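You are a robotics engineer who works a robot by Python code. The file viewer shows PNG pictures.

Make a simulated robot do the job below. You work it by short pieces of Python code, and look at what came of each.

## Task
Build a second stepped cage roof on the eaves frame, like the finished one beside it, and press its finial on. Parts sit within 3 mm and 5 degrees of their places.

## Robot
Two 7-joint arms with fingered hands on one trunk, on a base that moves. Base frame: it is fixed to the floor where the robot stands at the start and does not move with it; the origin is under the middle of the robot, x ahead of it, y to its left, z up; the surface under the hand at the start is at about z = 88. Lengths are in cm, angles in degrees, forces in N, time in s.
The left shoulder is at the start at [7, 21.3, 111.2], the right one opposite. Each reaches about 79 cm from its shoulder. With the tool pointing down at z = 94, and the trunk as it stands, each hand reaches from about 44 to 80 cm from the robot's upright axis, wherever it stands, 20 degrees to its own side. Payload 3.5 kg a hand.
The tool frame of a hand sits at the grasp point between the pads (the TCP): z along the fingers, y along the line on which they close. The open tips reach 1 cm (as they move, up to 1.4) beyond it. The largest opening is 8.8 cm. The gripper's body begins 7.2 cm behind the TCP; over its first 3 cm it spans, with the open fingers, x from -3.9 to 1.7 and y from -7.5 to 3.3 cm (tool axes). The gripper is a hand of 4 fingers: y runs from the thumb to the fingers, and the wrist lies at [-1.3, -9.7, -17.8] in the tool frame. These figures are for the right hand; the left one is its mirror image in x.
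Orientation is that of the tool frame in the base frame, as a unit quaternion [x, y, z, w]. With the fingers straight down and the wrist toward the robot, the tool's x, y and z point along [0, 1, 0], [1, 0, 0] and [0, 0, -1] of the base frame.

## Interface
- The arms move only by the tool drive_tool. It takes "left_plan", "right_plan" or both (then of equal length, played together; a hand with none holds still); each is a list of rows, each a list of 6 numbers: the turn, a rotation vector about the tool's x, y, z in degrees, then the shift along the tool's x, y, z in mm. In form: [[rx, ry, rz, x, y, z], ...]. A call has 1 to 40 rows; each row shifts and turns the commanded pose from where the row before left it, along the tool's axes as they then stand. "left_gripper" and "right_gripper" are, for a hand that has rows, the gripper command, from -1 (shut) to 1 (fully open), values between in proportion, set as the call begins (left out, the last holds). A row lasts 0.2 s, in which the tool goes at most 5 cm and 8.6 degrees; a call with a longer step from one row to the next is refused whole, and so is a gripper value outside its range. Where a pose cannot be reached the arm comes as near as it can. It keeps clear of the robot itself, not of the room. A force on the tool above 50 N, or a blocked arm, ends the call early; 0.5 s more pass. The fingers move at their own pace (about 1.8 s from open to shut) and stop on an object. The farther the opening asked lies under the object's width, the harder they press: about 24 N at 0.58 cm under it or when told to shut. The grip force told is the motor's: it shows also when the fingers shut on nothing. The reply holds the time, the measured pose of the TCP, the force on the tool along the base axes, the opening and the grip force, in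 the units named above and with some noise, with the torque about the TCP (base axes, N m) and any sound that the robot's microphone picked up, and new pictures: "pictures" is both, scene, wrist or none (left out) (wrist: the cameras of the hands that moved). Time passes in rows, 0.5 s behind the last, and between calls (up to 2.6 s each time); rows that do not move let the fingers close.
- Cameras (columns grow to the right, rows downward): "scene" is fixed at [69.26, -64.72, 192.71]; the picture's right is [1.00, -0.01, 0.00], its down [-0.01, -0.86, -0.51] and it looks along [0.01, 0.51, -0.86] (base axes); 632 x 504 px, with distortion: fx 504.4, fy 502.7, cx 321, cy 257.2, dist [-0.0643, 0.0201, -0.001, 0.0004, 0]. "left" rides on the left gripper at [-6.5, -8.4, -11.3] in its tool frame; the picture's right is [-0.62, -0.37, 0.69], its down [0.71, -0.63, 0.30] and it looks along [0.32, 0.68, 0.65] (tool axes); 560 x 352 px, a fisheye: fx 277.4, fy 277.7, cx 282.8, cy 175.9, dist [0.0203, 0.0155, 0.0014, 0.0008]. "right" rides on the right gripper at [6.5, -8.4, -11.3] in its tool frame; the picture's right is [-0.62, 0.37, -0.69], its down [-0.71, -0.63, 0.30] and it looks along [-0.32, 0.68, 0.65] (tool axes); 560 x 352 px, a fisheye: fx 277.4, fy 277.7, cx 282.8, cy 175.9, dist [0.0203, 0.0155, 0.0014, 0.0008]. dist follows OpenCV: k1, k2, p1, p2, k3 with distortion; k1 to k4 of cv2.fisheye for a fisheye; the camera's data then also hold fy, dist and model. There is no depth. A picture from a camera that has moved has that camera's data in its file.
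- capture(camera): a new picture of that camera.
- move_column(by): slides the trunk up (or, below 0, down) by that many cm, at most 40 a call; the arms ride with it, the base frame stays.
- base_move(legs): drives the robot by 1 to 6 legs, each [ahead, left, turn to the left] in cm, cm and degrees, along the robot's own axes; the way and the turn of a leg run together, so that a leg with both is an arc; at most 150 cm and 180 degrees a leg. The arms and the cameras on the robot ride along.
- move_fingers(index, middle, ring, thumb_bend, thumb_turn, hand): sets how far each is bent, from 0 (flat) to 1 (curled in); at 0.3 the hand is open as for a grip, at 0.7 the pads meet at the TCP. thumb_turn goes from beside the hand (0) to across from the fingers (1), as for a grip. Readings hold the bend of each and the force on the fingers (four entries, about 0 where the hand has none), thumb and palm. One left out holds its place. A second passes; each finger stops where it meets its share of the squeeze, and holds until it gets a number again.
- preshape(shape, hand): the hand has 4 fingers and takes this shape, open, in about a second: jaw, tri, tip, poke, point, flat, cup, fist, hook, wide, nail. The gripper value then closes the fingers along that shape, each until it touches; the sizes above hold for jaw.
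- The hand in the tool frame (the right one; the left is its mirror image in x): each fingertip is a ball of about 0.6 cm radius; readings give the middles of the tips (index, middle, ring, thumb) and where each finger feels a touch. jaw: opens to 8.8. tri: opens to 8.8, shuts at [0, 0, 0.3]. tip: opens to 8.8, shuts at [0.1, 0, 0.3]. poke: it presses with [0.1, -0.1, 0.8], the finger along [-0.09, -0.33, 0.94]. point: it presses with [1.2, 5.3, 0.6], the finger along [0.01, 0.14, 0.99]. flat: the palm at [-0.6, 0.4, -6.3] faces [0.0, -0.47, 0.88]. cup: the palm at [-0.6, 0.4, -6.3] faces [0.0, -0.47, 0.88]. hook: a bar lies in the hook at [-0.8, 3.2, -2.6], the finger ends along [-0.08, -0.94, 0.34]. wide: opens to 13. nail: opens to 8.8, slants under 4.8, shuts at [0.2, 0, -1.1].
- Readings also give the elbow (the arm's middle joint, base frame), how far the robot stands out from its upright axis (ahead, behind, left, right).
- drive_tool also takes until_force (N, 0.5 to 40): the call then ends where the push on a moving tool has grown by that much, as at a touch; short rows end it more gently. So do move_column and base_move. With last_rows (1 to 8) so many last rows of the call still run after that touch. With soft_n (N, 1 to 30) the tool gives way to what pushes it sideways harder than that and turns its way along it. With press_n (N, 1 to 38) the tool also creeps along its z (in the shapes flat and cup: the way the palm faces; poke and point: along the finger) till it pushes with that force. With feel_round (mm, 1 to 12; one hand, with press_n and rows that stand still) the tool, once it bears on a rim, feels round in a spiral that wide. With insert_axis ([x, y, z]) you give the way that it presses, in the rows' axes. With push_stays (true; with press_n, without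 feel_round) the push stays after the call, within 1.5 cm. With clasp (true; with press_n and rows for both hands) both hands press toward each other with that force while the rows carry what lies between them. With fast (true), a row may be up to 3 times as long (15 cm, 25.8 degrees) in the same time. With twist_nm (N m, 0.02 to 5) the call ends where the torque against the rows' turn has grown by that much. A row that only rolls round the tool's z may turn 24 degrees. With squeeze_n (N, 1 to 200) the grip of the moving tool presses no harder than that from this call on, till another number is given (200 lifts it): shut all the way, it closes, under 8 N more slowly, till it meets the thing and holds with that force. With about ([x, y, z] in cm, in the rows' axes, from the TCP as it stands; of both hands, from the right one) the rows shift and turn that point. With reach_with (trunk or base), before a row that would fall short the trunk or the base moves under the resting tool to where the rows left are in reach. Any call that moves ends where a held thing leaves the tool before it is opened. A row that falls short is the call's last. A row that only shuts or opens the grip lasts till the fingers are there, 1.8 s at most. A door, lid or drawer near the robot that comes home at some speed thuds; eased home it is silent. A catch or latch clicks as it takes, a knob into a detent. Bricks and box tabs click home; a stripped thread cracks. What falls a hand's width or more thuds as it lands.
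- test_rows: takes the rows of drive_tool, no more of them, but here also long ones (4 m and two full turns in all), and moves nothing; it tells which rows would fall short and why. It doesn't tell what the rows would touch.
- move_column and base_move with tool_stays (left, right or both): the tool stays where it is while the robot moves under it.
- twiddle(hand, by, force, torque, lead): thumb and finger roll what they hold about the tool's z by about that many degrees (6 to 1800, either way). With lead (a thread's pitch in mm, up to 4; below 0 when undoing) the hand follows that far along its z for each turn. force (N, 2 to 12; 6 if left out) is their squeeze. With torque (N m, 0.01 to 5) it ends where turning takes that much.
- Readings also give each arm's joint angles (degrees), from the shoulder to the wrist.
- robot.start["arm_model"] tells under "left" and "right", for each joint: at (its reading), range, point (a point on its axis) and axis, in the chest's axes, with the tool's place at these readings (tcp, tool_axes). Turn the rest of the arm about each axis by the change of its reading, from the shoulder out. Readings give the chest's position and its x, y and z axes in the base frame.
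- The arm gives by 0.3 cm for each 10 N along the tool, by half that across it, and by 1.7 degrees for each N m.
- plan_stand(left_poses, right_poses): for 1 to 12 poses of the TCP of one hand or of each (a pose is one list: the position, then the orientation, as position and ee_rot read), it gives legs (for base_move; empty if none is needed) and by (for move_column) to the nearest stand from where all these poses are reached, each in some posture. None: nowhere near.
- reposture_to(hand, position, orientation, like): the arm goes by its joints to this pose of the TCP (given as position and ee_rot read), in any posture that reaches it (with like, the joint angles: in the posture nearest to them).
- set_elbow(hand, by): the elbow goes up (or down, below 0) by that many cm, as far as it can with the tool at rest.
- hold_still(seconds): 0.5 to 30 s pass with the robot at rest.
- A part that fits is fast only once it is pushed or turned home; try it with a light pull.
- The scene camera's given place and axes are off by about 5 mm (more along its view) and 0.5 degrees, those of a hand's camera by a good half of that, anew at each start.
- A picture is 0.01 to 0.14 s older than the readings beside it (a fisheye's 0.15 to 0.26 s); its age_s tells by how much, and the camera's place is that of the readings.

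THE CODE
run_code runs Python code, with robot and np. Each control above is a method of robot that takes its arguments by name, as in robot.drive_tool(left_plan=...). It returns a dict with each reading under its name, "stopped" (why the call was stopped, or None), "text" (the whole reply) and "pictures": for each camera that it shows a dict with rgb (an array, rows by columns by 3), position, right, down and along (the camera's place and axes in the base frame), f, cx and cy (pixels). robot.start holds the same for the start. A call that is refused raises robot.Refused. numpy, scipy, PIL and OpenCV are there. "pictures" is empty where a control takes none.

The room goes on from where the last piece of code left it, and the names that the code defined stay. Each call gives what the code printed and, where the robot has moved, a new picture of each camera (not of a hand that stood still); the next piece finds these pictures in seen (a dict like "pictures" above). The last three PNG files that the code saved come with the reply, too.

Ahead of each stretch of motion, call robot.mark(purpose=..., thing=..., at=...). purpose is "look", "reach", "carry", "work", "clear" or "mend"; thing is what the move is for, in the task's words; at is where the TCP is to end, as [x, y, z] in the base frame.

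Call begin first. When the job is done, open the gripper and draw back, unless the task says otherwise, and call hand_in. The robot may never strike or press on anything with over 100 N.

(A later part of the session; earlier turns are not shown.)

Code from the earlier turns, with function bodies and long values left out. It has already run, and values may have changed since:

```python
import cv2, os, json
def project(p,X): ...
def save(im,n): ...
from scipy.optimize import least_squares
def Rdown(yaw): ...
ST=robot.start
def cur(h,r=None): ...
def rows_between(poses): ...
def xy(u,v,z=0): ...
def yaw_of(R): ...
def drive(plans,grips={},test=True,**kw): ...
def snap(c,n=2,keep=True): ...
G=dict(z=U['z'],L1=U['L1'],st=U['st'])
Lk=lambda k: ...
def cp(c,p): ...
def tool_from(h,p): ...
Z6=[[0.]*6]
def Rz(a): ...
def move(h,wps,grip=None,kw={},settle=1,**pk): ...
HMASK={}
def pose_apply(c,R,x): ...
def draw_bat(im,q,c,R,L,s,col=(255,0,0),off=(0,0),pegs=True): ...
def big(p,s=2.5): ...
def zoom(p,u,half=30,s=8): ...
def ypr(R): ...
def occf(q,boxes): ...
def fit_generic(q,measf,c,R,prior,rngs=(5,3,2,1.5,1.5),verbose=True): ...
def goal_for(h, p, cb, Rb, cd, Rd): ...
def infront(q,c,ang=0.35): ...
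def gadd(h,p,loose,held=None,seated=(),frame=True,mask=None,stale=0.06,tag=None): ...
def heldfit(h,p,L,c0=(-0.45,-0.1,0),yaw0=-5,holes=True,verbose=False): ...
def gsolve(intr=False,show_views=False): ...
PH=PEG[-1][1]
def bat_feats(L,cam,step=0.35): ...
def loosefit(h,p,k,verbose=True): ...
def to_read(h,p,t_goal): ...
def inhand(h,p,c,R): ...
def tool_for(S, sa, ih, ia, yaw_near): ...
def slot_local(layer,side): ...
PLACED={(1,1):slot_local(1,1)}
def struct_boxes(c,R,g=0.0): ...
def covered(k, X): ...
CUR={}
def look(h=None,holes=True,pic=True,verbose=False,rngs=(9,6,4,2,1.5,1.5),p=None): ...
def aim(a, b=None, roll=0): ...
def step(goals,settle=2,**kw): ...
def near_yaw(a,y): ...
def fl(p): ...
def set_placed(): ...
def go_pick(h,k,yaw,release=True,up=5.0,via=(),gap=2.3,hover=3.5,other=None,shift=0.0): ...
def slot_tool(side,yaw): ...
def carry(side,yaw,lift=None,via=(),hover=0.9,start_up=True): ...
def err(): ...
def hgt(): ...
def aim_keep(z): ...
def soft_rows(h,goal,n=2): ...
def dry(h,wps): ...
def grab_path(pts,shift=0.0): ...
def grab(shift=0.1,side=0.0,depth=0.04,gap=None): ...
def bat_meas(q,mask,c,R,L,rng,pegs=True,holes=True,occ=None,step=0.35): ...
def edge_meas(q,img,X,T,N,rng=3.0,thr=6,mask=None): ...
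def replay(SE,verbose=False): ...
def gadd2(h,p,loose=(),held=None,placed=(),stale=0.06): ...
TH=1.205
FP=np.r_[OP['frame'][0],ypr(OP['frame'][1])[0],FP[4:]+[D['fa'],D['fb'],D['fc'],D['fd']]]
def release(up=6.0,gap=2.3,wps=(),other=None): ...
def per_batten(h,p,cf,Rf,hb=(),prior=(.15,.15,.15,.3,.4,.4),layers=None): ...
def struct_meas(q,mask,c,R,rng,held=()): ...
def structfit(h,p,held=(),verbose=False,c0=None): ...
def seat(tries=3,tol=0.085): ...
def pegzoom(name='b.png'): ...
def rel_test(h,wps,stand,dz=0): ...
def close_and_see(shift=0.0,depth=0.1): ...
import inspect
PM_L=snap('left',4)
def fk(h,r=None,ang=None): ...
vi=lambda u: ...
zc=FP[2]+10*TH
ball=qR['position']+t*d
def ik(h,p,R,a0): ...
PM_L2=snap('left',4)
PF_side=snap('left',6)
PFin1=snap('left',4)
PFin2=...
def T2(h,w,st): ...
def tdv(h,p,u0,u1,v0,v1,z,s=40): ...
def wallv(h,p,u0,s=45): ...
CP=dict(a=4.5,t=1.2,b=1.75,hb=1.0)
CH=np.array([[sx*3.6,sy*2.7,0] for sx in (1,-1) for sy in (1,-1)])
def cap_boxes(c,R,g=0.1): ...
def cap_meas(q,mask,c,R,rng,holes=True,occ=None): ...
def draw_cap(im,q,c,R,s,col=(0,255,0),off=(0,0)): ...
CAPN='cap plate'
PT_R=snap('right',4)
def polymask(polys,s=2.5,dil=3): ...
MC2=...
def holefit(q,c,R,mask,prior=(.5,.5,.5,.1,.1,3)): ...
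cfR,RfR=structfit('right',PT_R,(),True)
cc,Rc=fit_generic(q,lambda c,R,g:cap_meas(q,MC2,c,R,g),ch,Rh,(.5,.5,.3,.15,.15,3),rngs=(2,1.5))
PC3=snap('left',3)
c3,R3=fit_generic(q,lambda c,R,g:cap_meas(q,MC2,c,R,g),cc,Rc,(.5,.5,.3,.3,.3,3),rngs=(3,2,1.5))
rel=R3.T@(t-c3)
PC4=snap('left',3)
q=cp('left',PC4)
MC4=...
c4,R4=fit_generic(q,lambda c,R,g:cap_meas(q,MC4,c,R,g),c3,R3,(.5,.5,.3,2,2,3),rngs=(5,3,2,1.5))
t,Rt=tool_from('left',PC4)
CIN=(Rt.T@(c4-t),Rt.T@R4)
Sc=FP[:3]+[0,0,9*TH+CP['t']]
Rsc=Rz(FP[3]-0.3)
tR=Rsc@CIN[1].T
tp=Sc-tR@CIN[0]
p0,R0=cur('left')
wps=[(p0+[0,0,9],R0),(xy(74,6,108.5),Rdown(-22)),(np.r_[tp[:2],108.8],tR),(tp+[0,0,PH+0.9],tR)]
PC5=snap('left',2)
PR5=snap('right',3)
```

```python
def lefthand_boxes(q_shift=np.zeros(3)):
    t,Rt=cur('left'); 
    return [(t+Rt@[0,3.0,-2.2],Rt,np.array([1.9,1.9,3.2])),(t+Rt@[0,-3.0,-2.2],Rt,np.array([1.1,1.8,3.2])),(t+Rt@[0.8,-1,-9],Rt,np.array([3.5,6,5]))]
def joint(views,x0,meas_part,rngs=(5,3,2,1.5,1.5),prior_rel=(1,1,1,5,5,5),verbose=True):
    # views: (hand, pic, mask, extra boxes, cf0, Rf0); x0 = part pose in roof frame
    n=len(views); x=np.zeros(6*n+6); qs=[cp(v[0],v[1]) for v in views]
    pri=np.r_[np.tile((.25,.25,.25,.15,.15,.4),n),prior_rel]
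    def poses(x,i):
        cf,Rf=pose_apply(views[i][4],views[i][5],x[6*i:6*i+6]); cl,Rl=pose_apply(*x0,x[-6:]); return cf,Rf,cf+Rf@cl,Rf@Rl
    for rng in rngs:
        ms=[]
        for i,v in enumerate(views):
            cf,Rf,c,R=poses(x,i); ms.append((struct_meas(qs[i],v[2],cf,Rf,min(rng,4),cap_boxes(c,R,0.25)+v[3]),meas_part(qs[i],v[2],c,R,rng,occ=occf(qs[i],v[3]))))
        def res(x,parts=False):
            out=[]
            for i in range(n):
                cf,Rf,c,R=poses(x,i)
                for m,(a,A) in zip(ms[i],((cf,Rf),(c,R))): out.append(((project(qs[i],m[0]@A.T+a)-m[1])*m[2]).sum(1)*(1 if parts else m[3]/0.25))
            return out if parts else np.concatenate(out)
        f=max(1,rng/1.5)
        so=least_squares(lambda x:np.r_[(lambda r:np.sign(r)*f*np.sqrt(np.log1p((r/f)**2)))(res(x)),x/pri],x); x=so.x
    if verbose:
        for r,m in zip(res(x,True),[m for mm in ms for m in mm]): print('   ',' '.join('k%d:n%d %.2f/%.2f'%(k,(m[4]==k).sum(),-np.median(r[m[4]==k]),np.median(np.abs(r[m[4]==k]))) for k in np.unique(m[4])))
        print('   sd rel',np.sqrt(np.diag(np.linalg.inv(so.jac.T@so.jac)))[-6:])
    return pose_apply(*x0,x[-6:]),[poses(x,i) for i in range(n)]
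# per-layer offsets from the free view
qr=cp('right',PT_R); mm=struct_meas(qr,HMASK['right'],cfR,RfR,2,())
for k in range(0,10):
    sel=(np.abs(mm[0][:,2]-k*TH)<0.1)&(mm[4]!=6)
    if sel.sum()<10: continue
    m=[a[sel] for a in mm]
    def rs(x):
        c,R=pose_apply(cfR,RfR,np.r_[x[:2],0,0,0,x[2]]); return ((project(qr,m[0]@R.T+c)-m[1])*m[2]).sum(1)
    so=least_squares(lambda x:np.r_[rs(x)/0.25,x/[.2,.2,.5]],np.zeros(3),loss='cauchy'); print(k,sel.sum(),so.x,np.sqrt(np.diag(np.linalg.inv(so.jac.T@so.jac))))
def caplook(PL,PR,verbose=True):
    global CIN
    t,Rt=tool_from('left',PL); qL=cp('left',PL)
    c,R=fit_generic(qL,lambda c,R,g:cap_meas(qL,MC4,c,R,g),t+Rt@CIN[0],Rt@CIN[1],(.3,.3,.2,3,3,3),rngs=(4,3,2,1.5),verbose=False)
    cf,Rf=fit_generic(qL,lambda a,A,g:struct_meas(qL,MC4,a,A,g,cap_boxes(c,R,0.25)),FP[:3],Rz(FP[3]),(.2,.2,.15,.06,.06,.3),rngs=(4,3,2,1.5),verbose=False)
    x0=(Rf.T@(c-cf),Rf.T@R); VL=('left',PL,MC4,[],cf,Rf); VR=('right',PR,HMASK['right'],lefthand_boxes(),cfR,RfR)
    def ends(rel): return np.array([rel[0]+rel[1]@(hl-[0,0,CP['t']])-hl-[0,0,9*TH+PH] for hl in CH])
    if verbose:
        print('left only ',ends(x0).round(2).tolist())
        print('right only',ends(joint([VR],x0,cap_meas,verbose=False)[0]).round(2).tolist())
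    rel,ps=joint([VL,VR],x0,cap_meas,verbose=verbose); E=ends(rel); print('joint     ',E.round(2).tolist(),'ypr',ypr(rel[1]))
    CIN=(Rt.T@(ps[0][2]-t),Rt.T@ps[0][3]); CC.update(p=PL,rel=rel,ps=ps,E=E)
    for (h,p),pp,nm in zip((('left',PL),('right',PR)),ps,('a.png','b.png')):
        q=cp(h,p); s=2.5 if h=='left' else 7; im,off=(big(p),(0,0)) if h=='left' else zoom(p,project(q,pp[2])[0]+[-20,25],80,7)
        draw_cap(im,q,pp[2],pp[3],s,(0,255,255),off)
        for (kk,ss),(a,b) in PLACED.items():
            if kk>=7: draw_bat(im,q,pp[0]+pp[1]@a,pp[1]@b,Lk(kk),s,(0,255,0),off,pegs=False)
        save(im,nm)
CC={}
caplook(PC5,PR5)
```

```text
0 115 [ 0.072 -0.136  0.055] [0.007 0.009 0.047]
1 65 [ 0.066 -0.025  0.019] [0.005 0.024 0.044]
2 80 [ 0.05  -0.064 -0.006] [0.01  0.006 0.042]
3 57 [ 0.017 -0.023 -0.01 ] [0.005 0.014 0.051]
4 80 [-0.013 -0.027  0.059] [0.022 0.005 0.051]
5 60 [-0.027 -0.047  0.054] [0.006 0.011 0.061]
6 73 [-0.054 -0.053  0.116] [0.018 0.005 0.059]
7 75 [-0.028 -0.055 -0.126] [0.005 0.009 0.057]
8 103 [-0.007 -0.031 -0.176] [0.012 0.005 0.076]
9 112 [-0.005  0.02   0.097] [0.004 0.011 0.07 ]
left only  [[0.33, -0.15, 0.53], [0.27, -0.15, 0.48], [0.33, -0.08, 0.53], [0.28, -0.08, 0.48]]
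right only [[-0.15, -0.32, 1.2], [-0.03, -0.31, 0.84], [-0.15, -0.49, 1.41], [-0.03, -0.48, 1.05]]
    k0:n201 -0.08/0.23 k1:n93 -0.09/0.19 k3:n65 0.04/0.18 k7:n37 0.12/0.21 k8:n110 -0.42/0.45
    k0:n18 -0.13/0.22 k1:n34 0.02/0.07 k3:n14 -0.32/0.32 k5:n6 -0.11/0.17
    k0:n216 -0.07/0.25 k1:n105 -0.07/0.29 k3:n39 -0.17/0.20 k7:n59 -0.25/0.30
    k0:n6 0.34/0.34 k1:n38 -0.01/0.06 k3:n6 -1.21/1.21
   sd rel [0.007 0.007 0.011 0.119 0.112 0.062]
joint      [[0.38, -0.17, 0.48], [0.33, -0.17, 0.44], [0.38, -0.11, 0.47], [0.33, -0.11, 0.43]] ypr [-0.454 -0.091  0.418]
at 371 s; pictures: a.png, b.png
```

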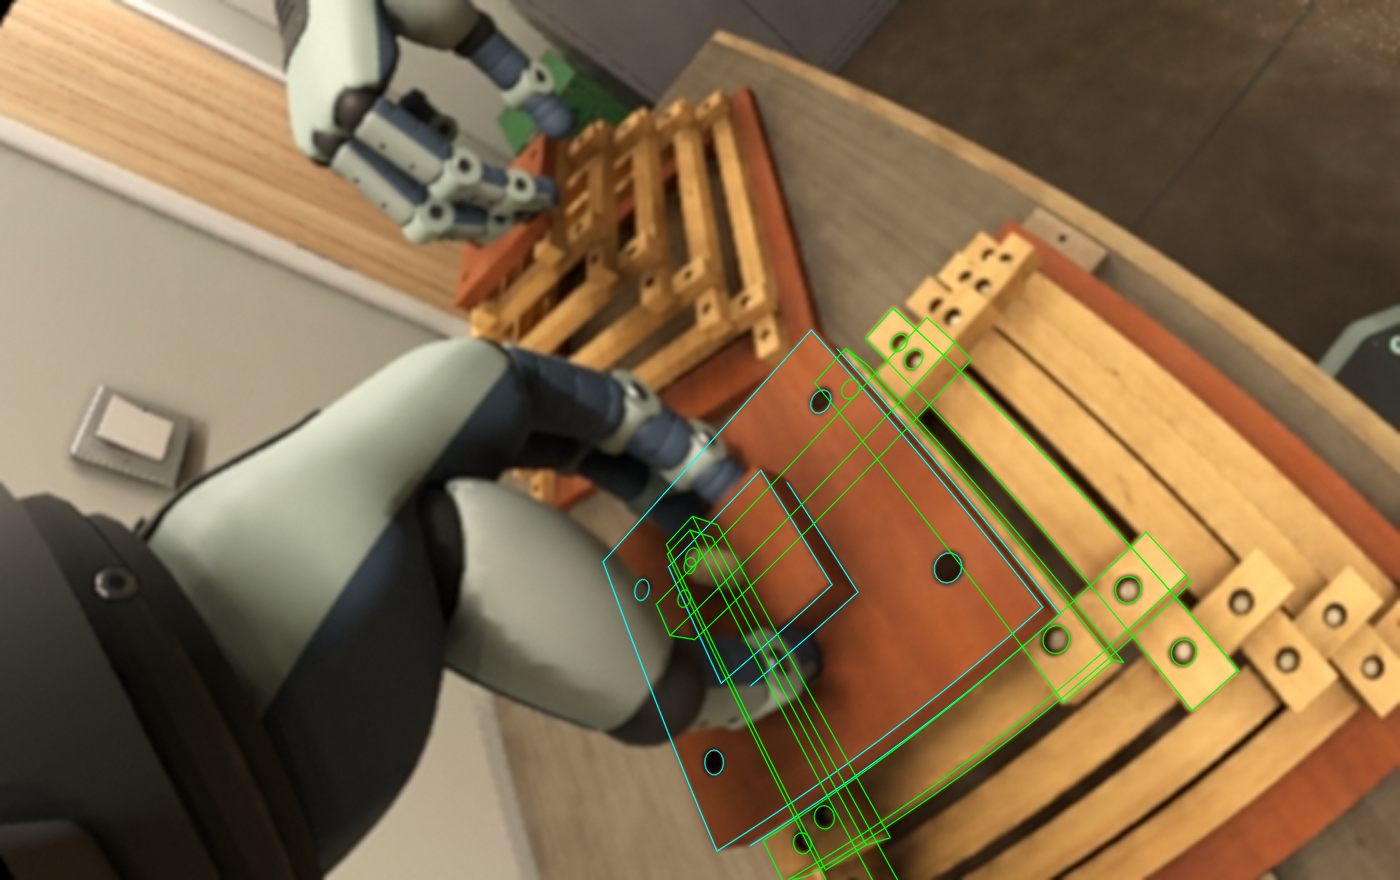

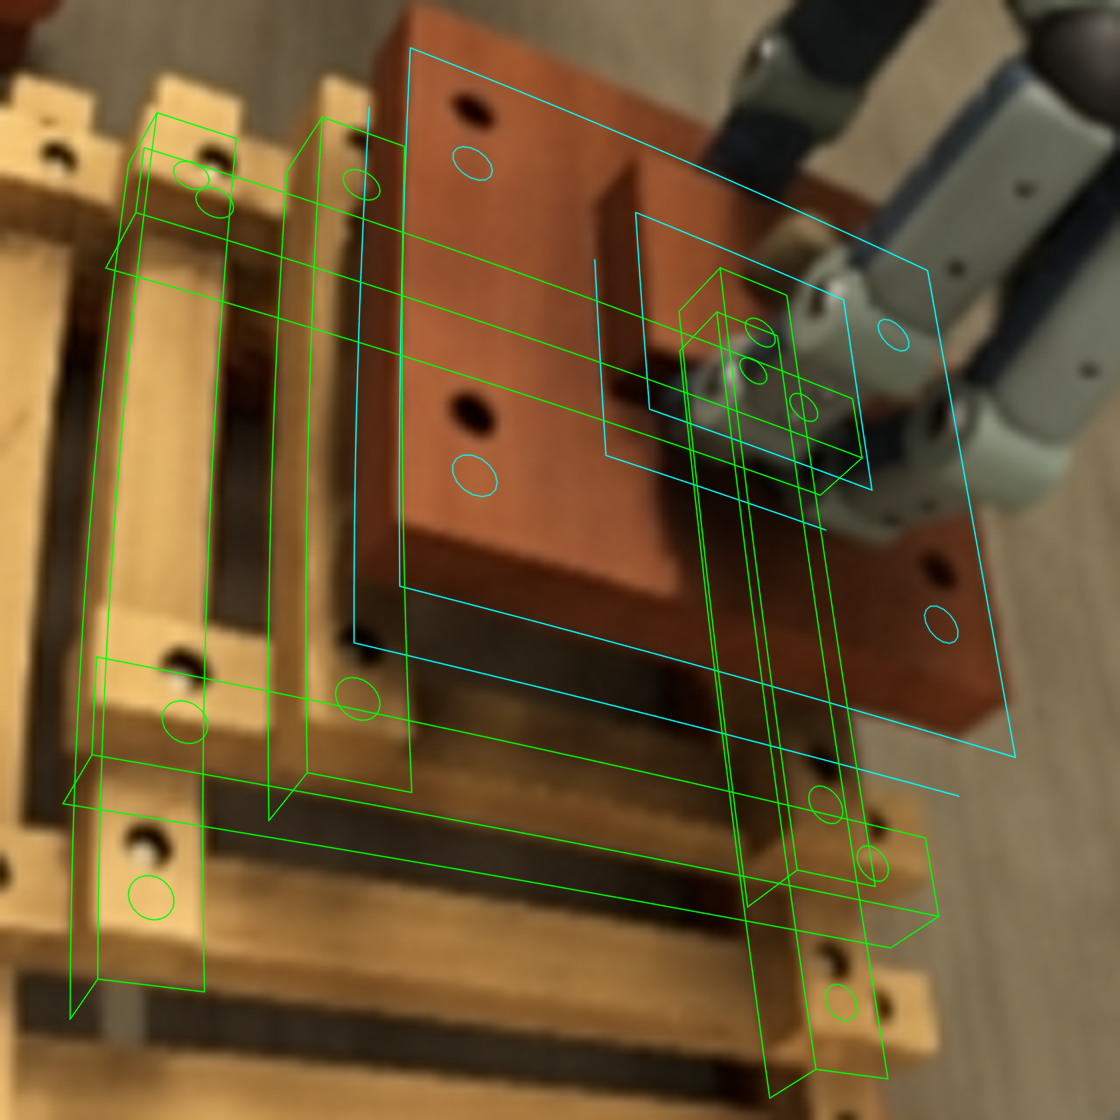

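```python
def coarse(h,p,mask,boxes,c0,R0,span=0.75,step=0.25):
    q=cp(h,p); best=None
    for dx in np.arange(-span,span+.01,step):
        for dy in np.arange(-span,span+.01,step):
            c=c0+R0@[dx,dy,0]; m=struct_meas(q,mask,c,R0,2,boxes)
            r=((project(q,m[0]@R0.T+c)-m[1])*m[2]).sum(1); sc=np.exp(-(r/1.2)**2).sum()
            if best is None or sc>best[0]: best=(sc,c)
    return fit_generic(q,lambda a,A,g:struct_meas(q,mask,a,A,g,boxes),best[1],R0,(.3,.3,.3,.3,.3,.5),rngs=(3,2,1.5,1.5),verbose=False)
for k in range(1,10):
    pass
cfR2,RfR2=coarse('right',PR5,HMASK['right'],lefthand_boxes()+cap_boxes(CC['ps'][0][2],CC['ps'][0][3],0.5),cfR,RfR)
print(cfR2-FP[:3],ypr(RfR2), PR5['position']-PT_R['position'])
cfR0,RfR0=cfR,RfR; cfR,RfR=cfR2,RfR2
caplook(PC5,PR5)
```

```text
[-0.141  0.341  0.099] [12.857 -0.462  0.134] [-0.16  0.24  0.24]
left only  [[0.33, -0.15, 0.53], [0.27, -0.15, 0.48], [0.33, -0.08, 0.53], [0.28, -0.08, 0.48]]
right only [[0.38, 0.05, 0.43], [0.34, 0.05, 0.42], [0.38, 0.1, 0.45], [0.34, 0.1, 0.43]]
    k0:n200 -0.06/0.27 k1:n94 -0.09/0.18 k3:n65 0.13/0.17 k7:n37 0.02/0.10 k8:n110 -0.40/0.41
    k0:n18 -0.12/0.14 k1:n38 -0.05/0.09 k3:n14 -0.04/0.07 k5:n6 -0.00/0.29
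    k0:n280 -0.04/0.20 k1:n172 -0.01/0.20 k3:n86 -0.11/0.29 k7:n100 -0.26/0.50 k8:n39 -0.21/0.25
    k0:n13 -0.03/0.04 k1:n34 -0.03/0.16 k3:n9 -0.66/0.66 k5:n4 -0.41/0.41
   sd rel [0.006 0.007 0.011 0.094 0.09  0.062]
joint      [[0.33, -0.14, 0.51], [0.28, -0.14, 0.47], [0.34, -0.07, 0.56], [0.28, -0.07, 0.52]] ypr [-0.55   0.413  0.443]
at 371 s; pictures: a.png, b.png
```

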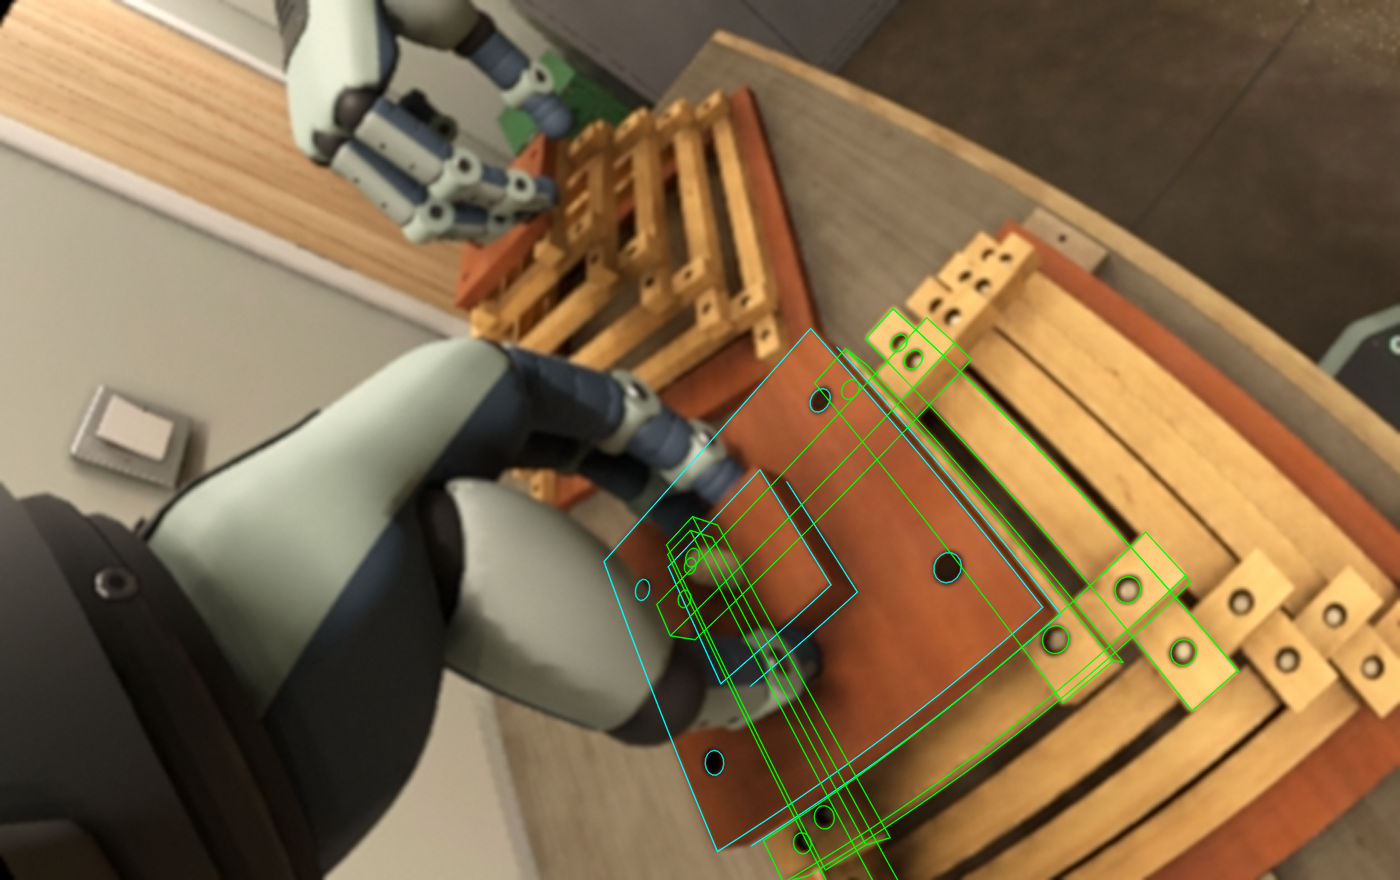

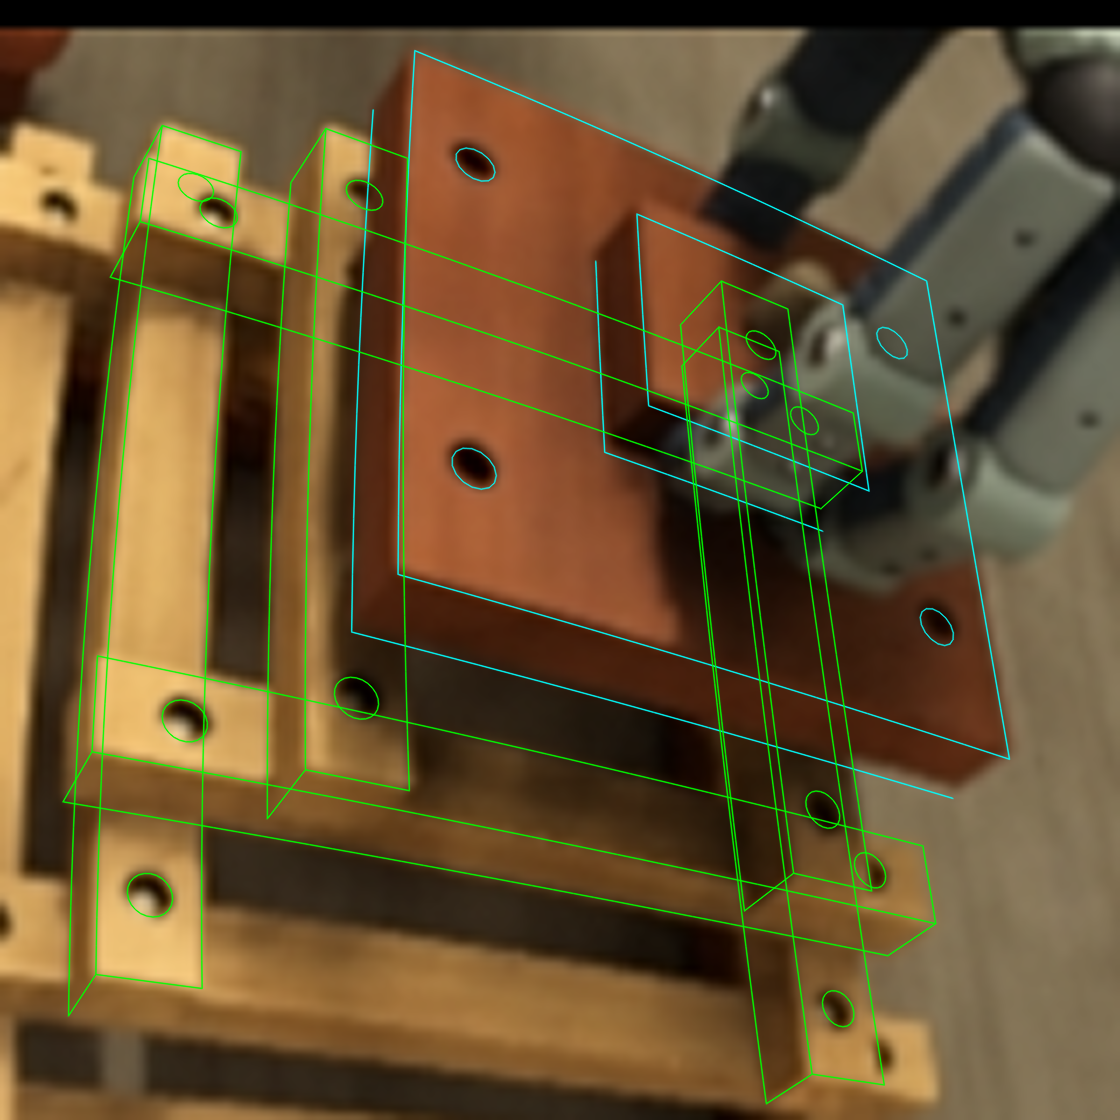

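```python
src=inspect.getsource(joint).replace('x=np.zeros(6*n+6)','x=np.zeros(6*n+7)').replace('(.25,.25,.25,.15,.15,.4),n),prior_rel]','(.25,.25,.25,.15,.15,.4),n),0.01 if n>1 else 0.001,prior_rel]').replace('((cf,Rf),(c,R)))','((cf,Rf),(c,R*(1+x[-7]))))').replace("print('   sd rel'","print('   scale',x[-7],'sd rel'")
import linecache
linecache.cache['joint2']=(len(src),None,src.splitlines(True),'joint2'); exec(compile(src,'joint2','exec'),globals())
caplook(PC5,PR5)
TOFF=np.array([0.01,0.03,0])
def capaim(z,off=(0,0,0),yaw=0):
    cf,Rf,c,R=CC['ps'][0]
    return goal_for('left',CC['p'],c,R,cf+Rf@(TOFF+off+[0,0,9*TH+PH+CP['t']+z]),Rf@Rz(yaw))
def capsee(verbose=True):
    global cfR,RfR,PL_,PR_
    PL_=snap('left',2,False); PR_=snap('right',2,False)
    cfR,RfR=coarse('right',PR_,HMASK['right'],lefthand_boxes()+cap_boxes(CC['ps'][0][2],CC['ps'][0][3],0.6),cfR,RfR,span=0.6,step=0.3)
    caplook(PL_,PR_,verbose)
CUR['h']='left'
step(soft_rows('left',capaim(0.3)),settle=1); capsee()
```

```text
left only  [[0.33, -0.16, 0.53], [0.28, -0.16, 0.48], [0.33, -0.08, 0.53], [0.28, -0.08, 0.48]]
right only [[0.38, 0.05, 0.43], [0.34, 0.05, 0.42], [0.38, 0.1, 0.45], [0.34, 0.1, 0.43]]
    k0:n200 -0.08/0.28 k1:n94 -0.09/0.16 k3:n65 0.08/0.14 k7:n37 0.01/0.10 k8:n108 -0.37/0.40
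    k0:n18 -0.05/0.19 k1:n33 -0.02/0.04 k3:n14 -0.38/0.38 k5:n6 -0.03/0.07
    k0:n281 -0.05/0.19 k1:n172 -0.02/0.20 k3:n86 -0.12/0.28 k7:n99 -0.24/0.51 k8:n37 -0.24/0.26
    k0:n13 -0.07/0.07 k1:n35 0.02/0.08 k3:n9 -0.89/0.89 k5:n4 -0.12/0.12
   scale -0.009235683222147949 sd rel [0.007 0.007 0.01  0.082 0.099 0.054]
joint      [[0.3, -0.11, 0.58], [0.25, -0.1, 0.55], [0.3, -0.04, 0.58], [0.25, -0.03, 0.55]] ypr [-0.558 -0.046  0.281]
left t 371.7 p [ 59.71  -3.82 104.55] uv [ 57.23  -17.454] yaw -76.22 tilt [0.114 0.014] F [0.1, -0.7, -1.0] T [0.02, -0.02, -0.04] gap 3.05 grip 12.2 ff [6.4, 5.4, 0.0, 0.1, 12.3, 0.0] stop None
left only  [[-0.03, 0.02, 0.3], [-0.06, 0.02, 0.25], [-0.03, 0.05, 0.32], [-0.06, 0.05, 0.27]]
right only [[0.16, 0.2, 0.24], [0.13, 0.2, 0.22], [0.16, 0.24, 0.23], [0.13, 0.24, 0.21]]
    k0:n218 -0.01/0.23 k1:n71 -0.15/0.17 k3:n65 0.12/0.20 k7:n38 0.24/0.26 k8:n107 -0.42/0.43
    k0:n18 -0.12/0.22 k1:n33 0.08/0.12 k3:n14 -0.21/0.21 k5:n6 -0.14/0.30
    k0:n286 -0.07/0.24 k1:n150 -0.02/0.26 k3:n85 -0.06/0.24 k7:n101 -0.28/0.50 k8:n40 -0.20/0.33
    k0:n12 -0.16/0.33 k1:n37 -0.09/0.09 k3:n8 -0.97/0.97 k5:n4 0.08/0.08
   scale -0.01000047706878136 sd rel [0.008 0.007 0.01  0.089 0.104 0.063]
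joint      [[-0.02, 0.09, 0.34], [-0.02, 0.09, 0.3], [-0.02, 0.09, 0.38], [-0.02, 0.09, 0.34]] ypr [-0.022  0.267  0.435]
at 372 s; pictures: scene, left, a.png, b.png
```

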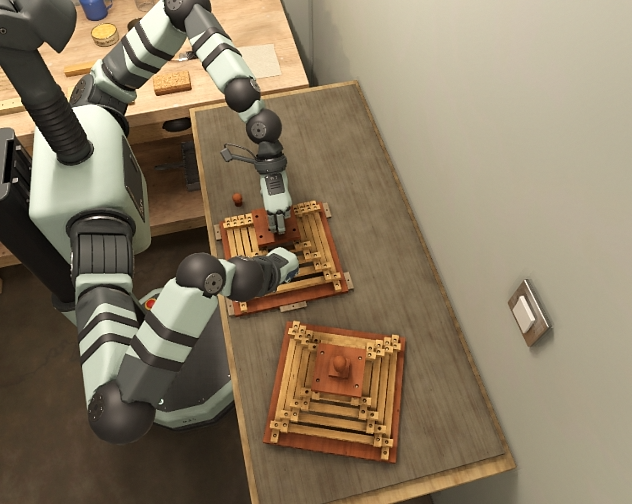

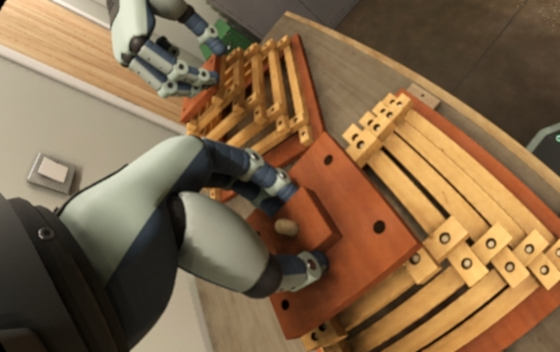

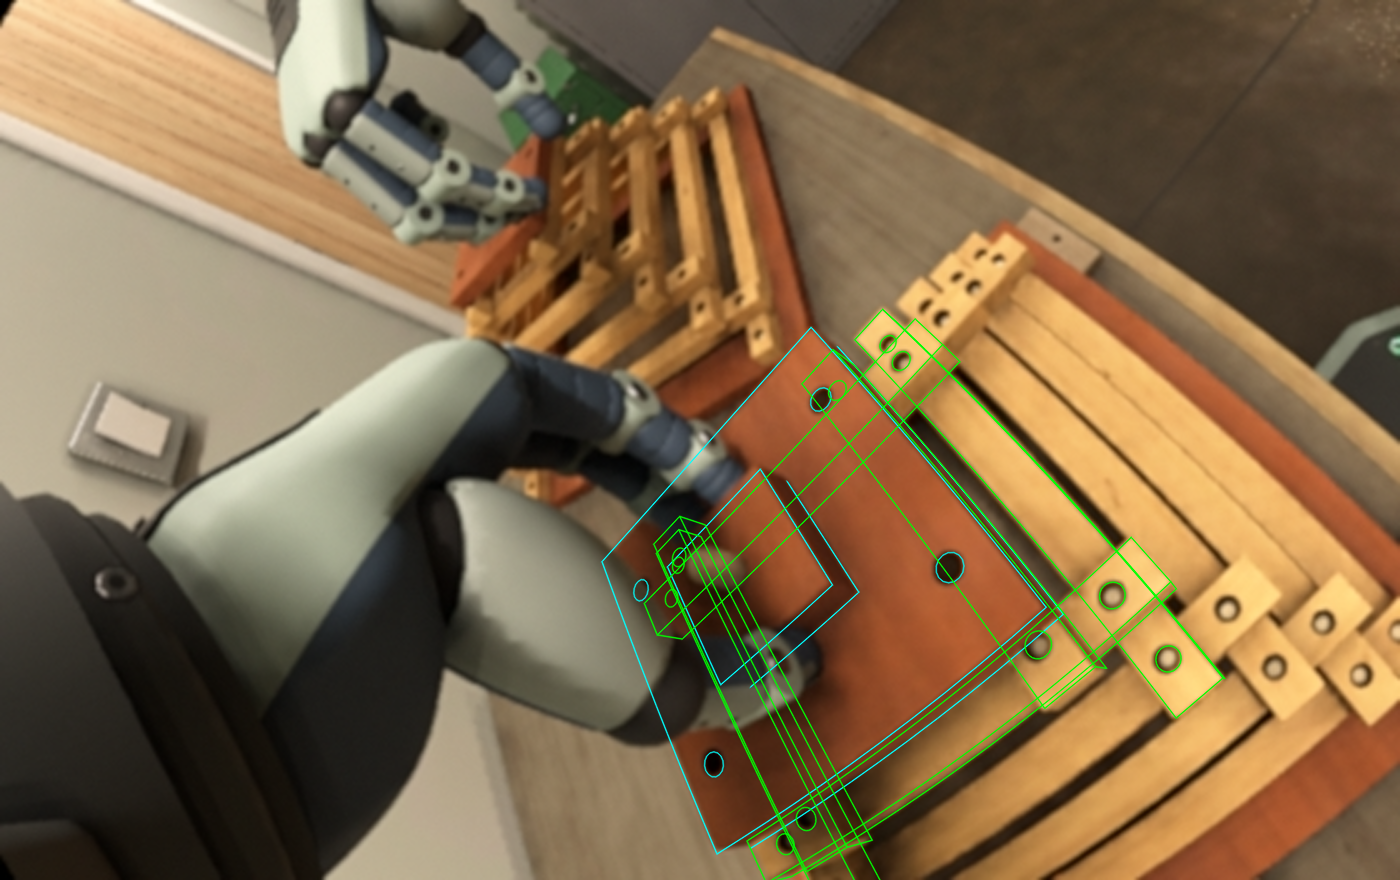

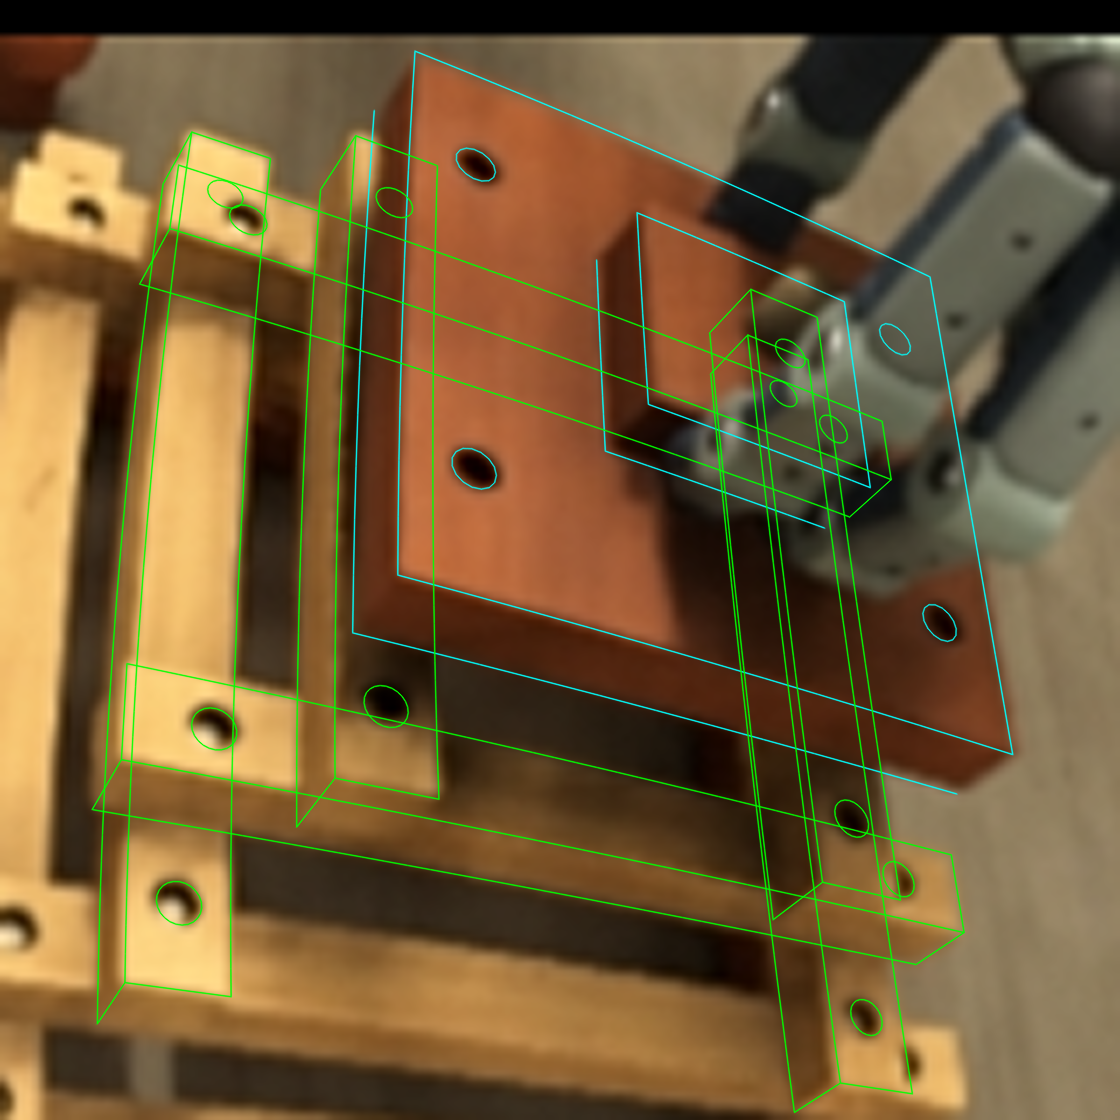

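```python
step([capaim(z) for z in (0.12,-0.1,-0.35,-0.65,-0.95,-1.1)],settle=1,until_force=3.5); capsee()
```

```text
left t 373.7 p [ 59.81  -3.7  103.41] uv [ 57.355 -17.36 ] yaw -76.45 tilt [-0.395  0.415] F [0.3, -0.6, -0.3] T [0.0, 0.0, -0.02] gap 2.88 grip 12.3 ff [4.5, 4.0, 0.0, 0.1, 8.5, 0.1] stop stopped in row 7 (left hand): the force on the tool changed by as much as was asked; the commanded pose now lies on the row's line, as far along as the tool got
left only  [[0.02, -0.1, -1.01], [-0.05, -0.1, -1.05], [0.02, 0.0, -0.91], [-0.05, 0.0, -0.95]]
right only [[0.14, 0.1, -1.1], [0.1, 0.1, -1.13], [0.14, 0.16, -1.04], [0.1, 0.16, -1.07]]
    k0:n213 -0.09/0.22 k1:n74 -0.06/0.32 k3:n63 0.20/0.32 k7:n35 0.13/0.23 k8:n109 -0.38/0.41
    k0:n18 -0.18/0.18 k1:n46 0.07/0.11 k3:n14 -0.34/0.34 k5:n6 -0.45/0.45
    k0:n273 -0.07/0.19 k1:n152 0.00/0.20 k3:n85 -0.12/0.25 k7:n99 -0.19/0.52 k8:n39 -0.12/0.19
    k0:n16 -0.06/0.08 k1:n40 -0.01/0.11 k3:n9 -0.70/0.70 k5:n4 -0.14/0.36
   scale -0.0068704334441123645 sd rel [0.007 0.006 0.01  0.084 0.101 0.056]
joint      [[0.04, -0.06, -0.98], [-0.02, -0.06, -1.01], [0.04, 0.02, -0.9], [-0.02, 0.02, -0.93]] ypr [-0.657  0.647  0.265]
at 374 s; pictures: scene, left, a.png, b.png
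```

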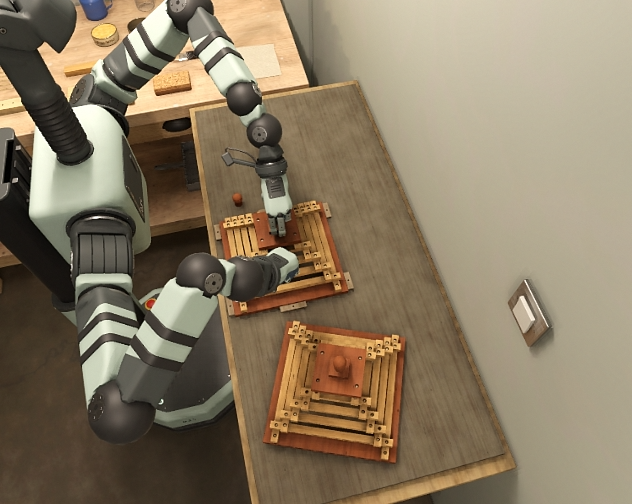

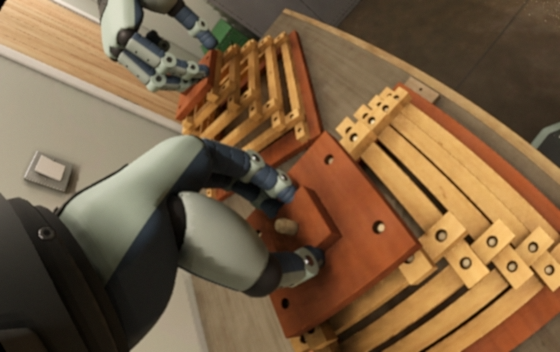

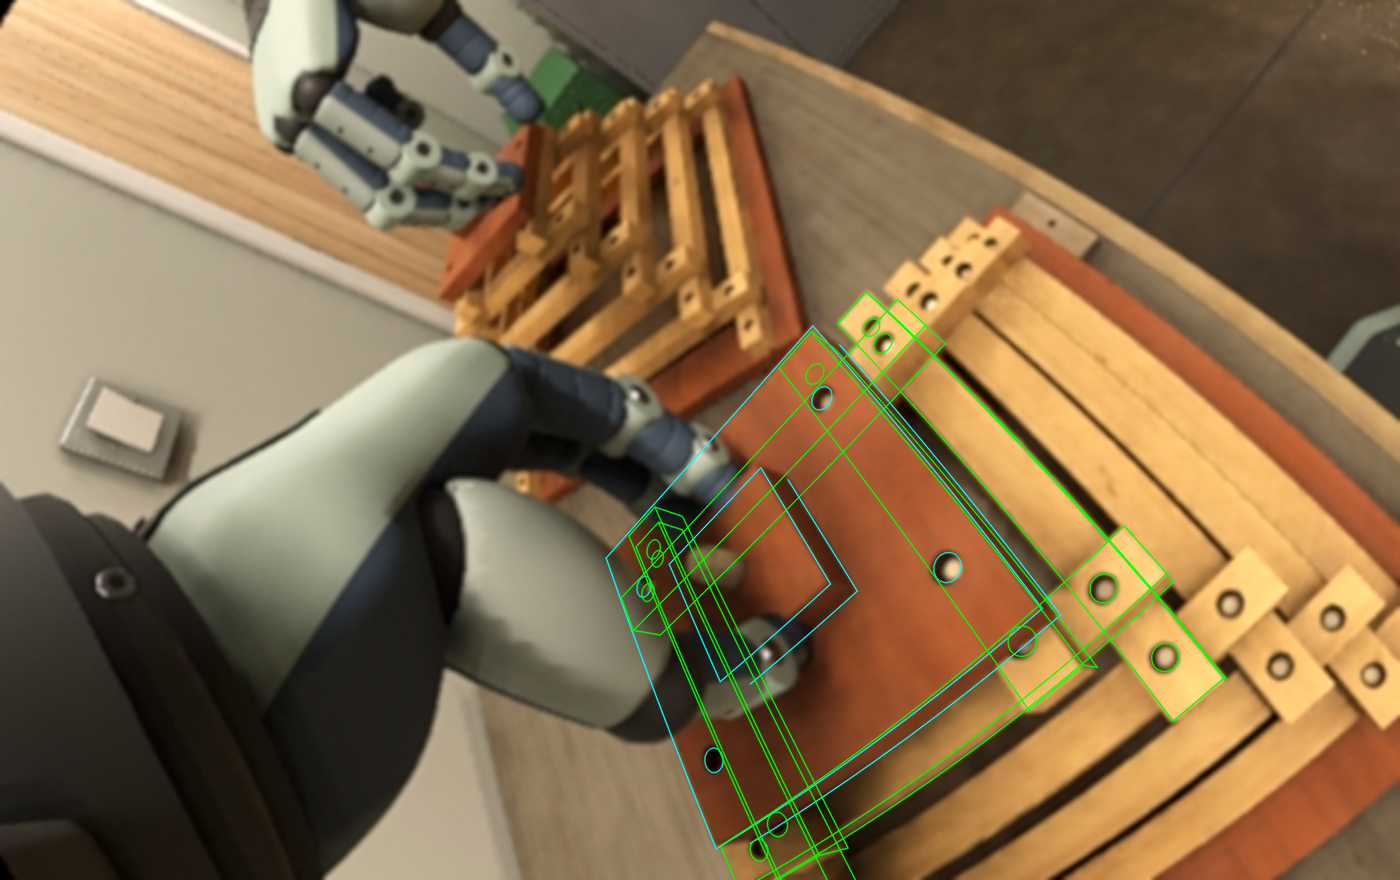

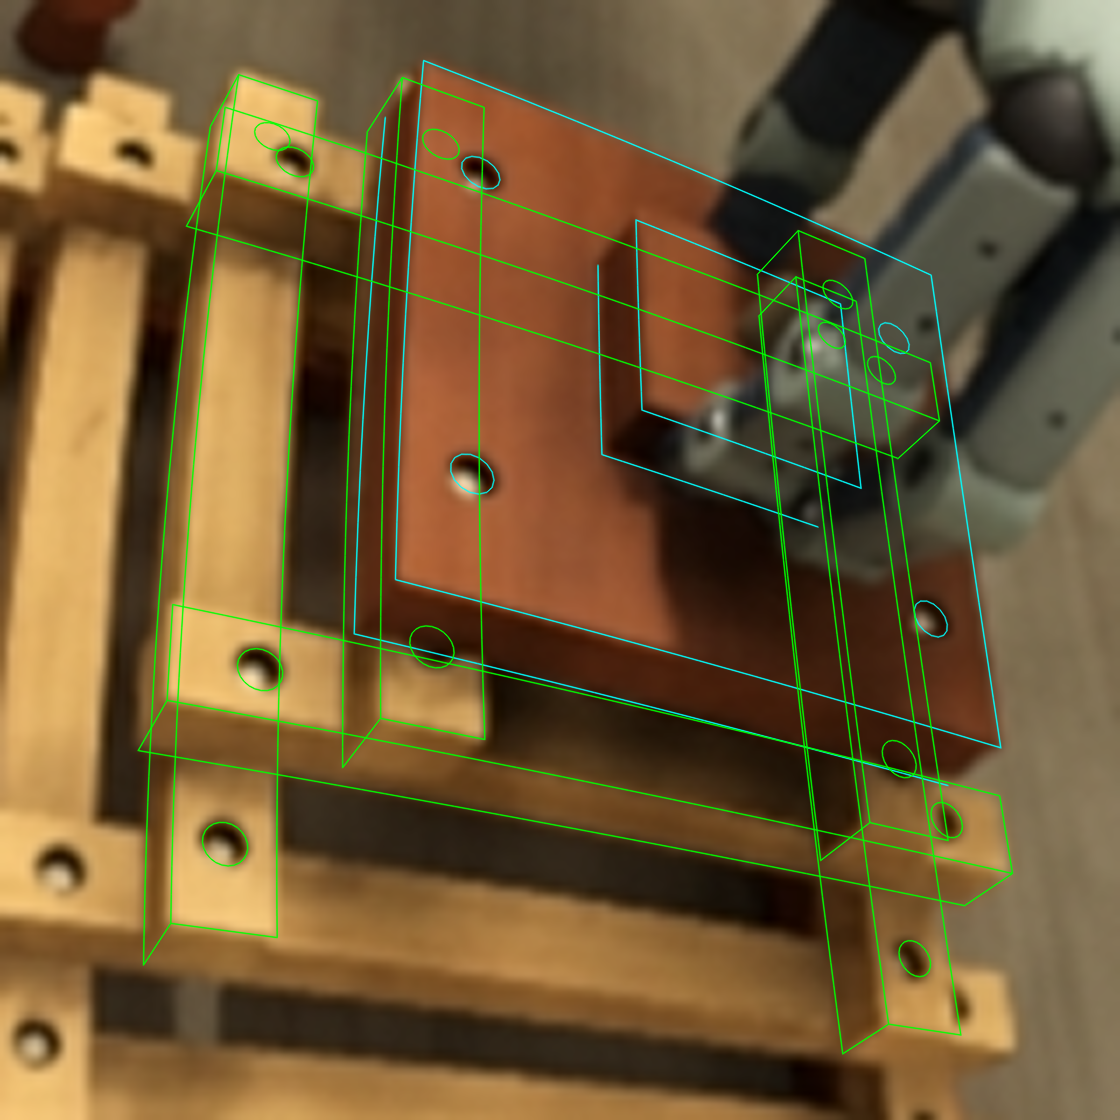

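```python
FN=dict(rb=1.0,rn=0.7,hn=1.35,R=1.2,hc=2.5)
ZT=G['z']-TH
def fin_pts():
    th=np.linspace(0,2*np.pi,72,endpoint=False); ring=lambda r,z:np.stack([r*np.cos(th),r*np.sin(th),0*th+z],1)
    return np.r_[ring(FN['rb'],0),ring(FN['rn'],FN['hn'])]
def ball_sil(q,C,n=36):
    d=C-q['position']; D=np.linalg.norm(d); d/=D; a=np.cross(d,[0,0,1.]); a/=np.linalg.norm(a); b=np.cross(d,a); r=FN['R']
    th=np.linspace(0,2*np.pi,n,endpoint=False); N=np.outer(np.cos(th),a)+np.outer(np.sin(th),b)
    return C-d*r*r/D+N*r*np.sqrt(1-(r/D)**2),np.cross(d,N),N
def draw_fin(im,q,c,R,s,off=(0,0),col=(0,255,255)):
    def pl(u): cv2.polylines(im,[(((u-off+0.5)*s-0.5)*16).astype(np.int32)],True,col,1,cv2.LINE_AA,4)
    pl(project(q,ball_sil(q,c+R[:,2]*FN['hc'])[0])); u=project(q,fin_pts()@R.T+c); pl(u[cv2.convexHull(u.astype(np.float32),returnPoints=False)[:,0]])
f0=xy(50.3,0.7,ZT); FV=[('left',PFin1),('left',PFin2),('left',PM_L),('left',PM_L2)]
out=[]
for h,p in FV:
    q=cp(h,p); im,off=zoom(p,project(q,f0+[0,0,1.8])[0],35,9); draw_fin(im,q,f0,np.eye(3),9,off); out.append(im)
save(np.vstack([np.hstack(out[:2]),np.hstack(out[2:])]),'b.png')
q=cp('left',PF_side); fm=np.r_[ball[:2],zc+1.05]; im,off=zoom(PF_side,project(q,fm+[0,0,1.5])[0],25,16); draw_fin(im,q,fm,np.eye(3),16,off); save(im,'c.png')
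```

```text
at 374 s; pictures: b.png, c.png
```

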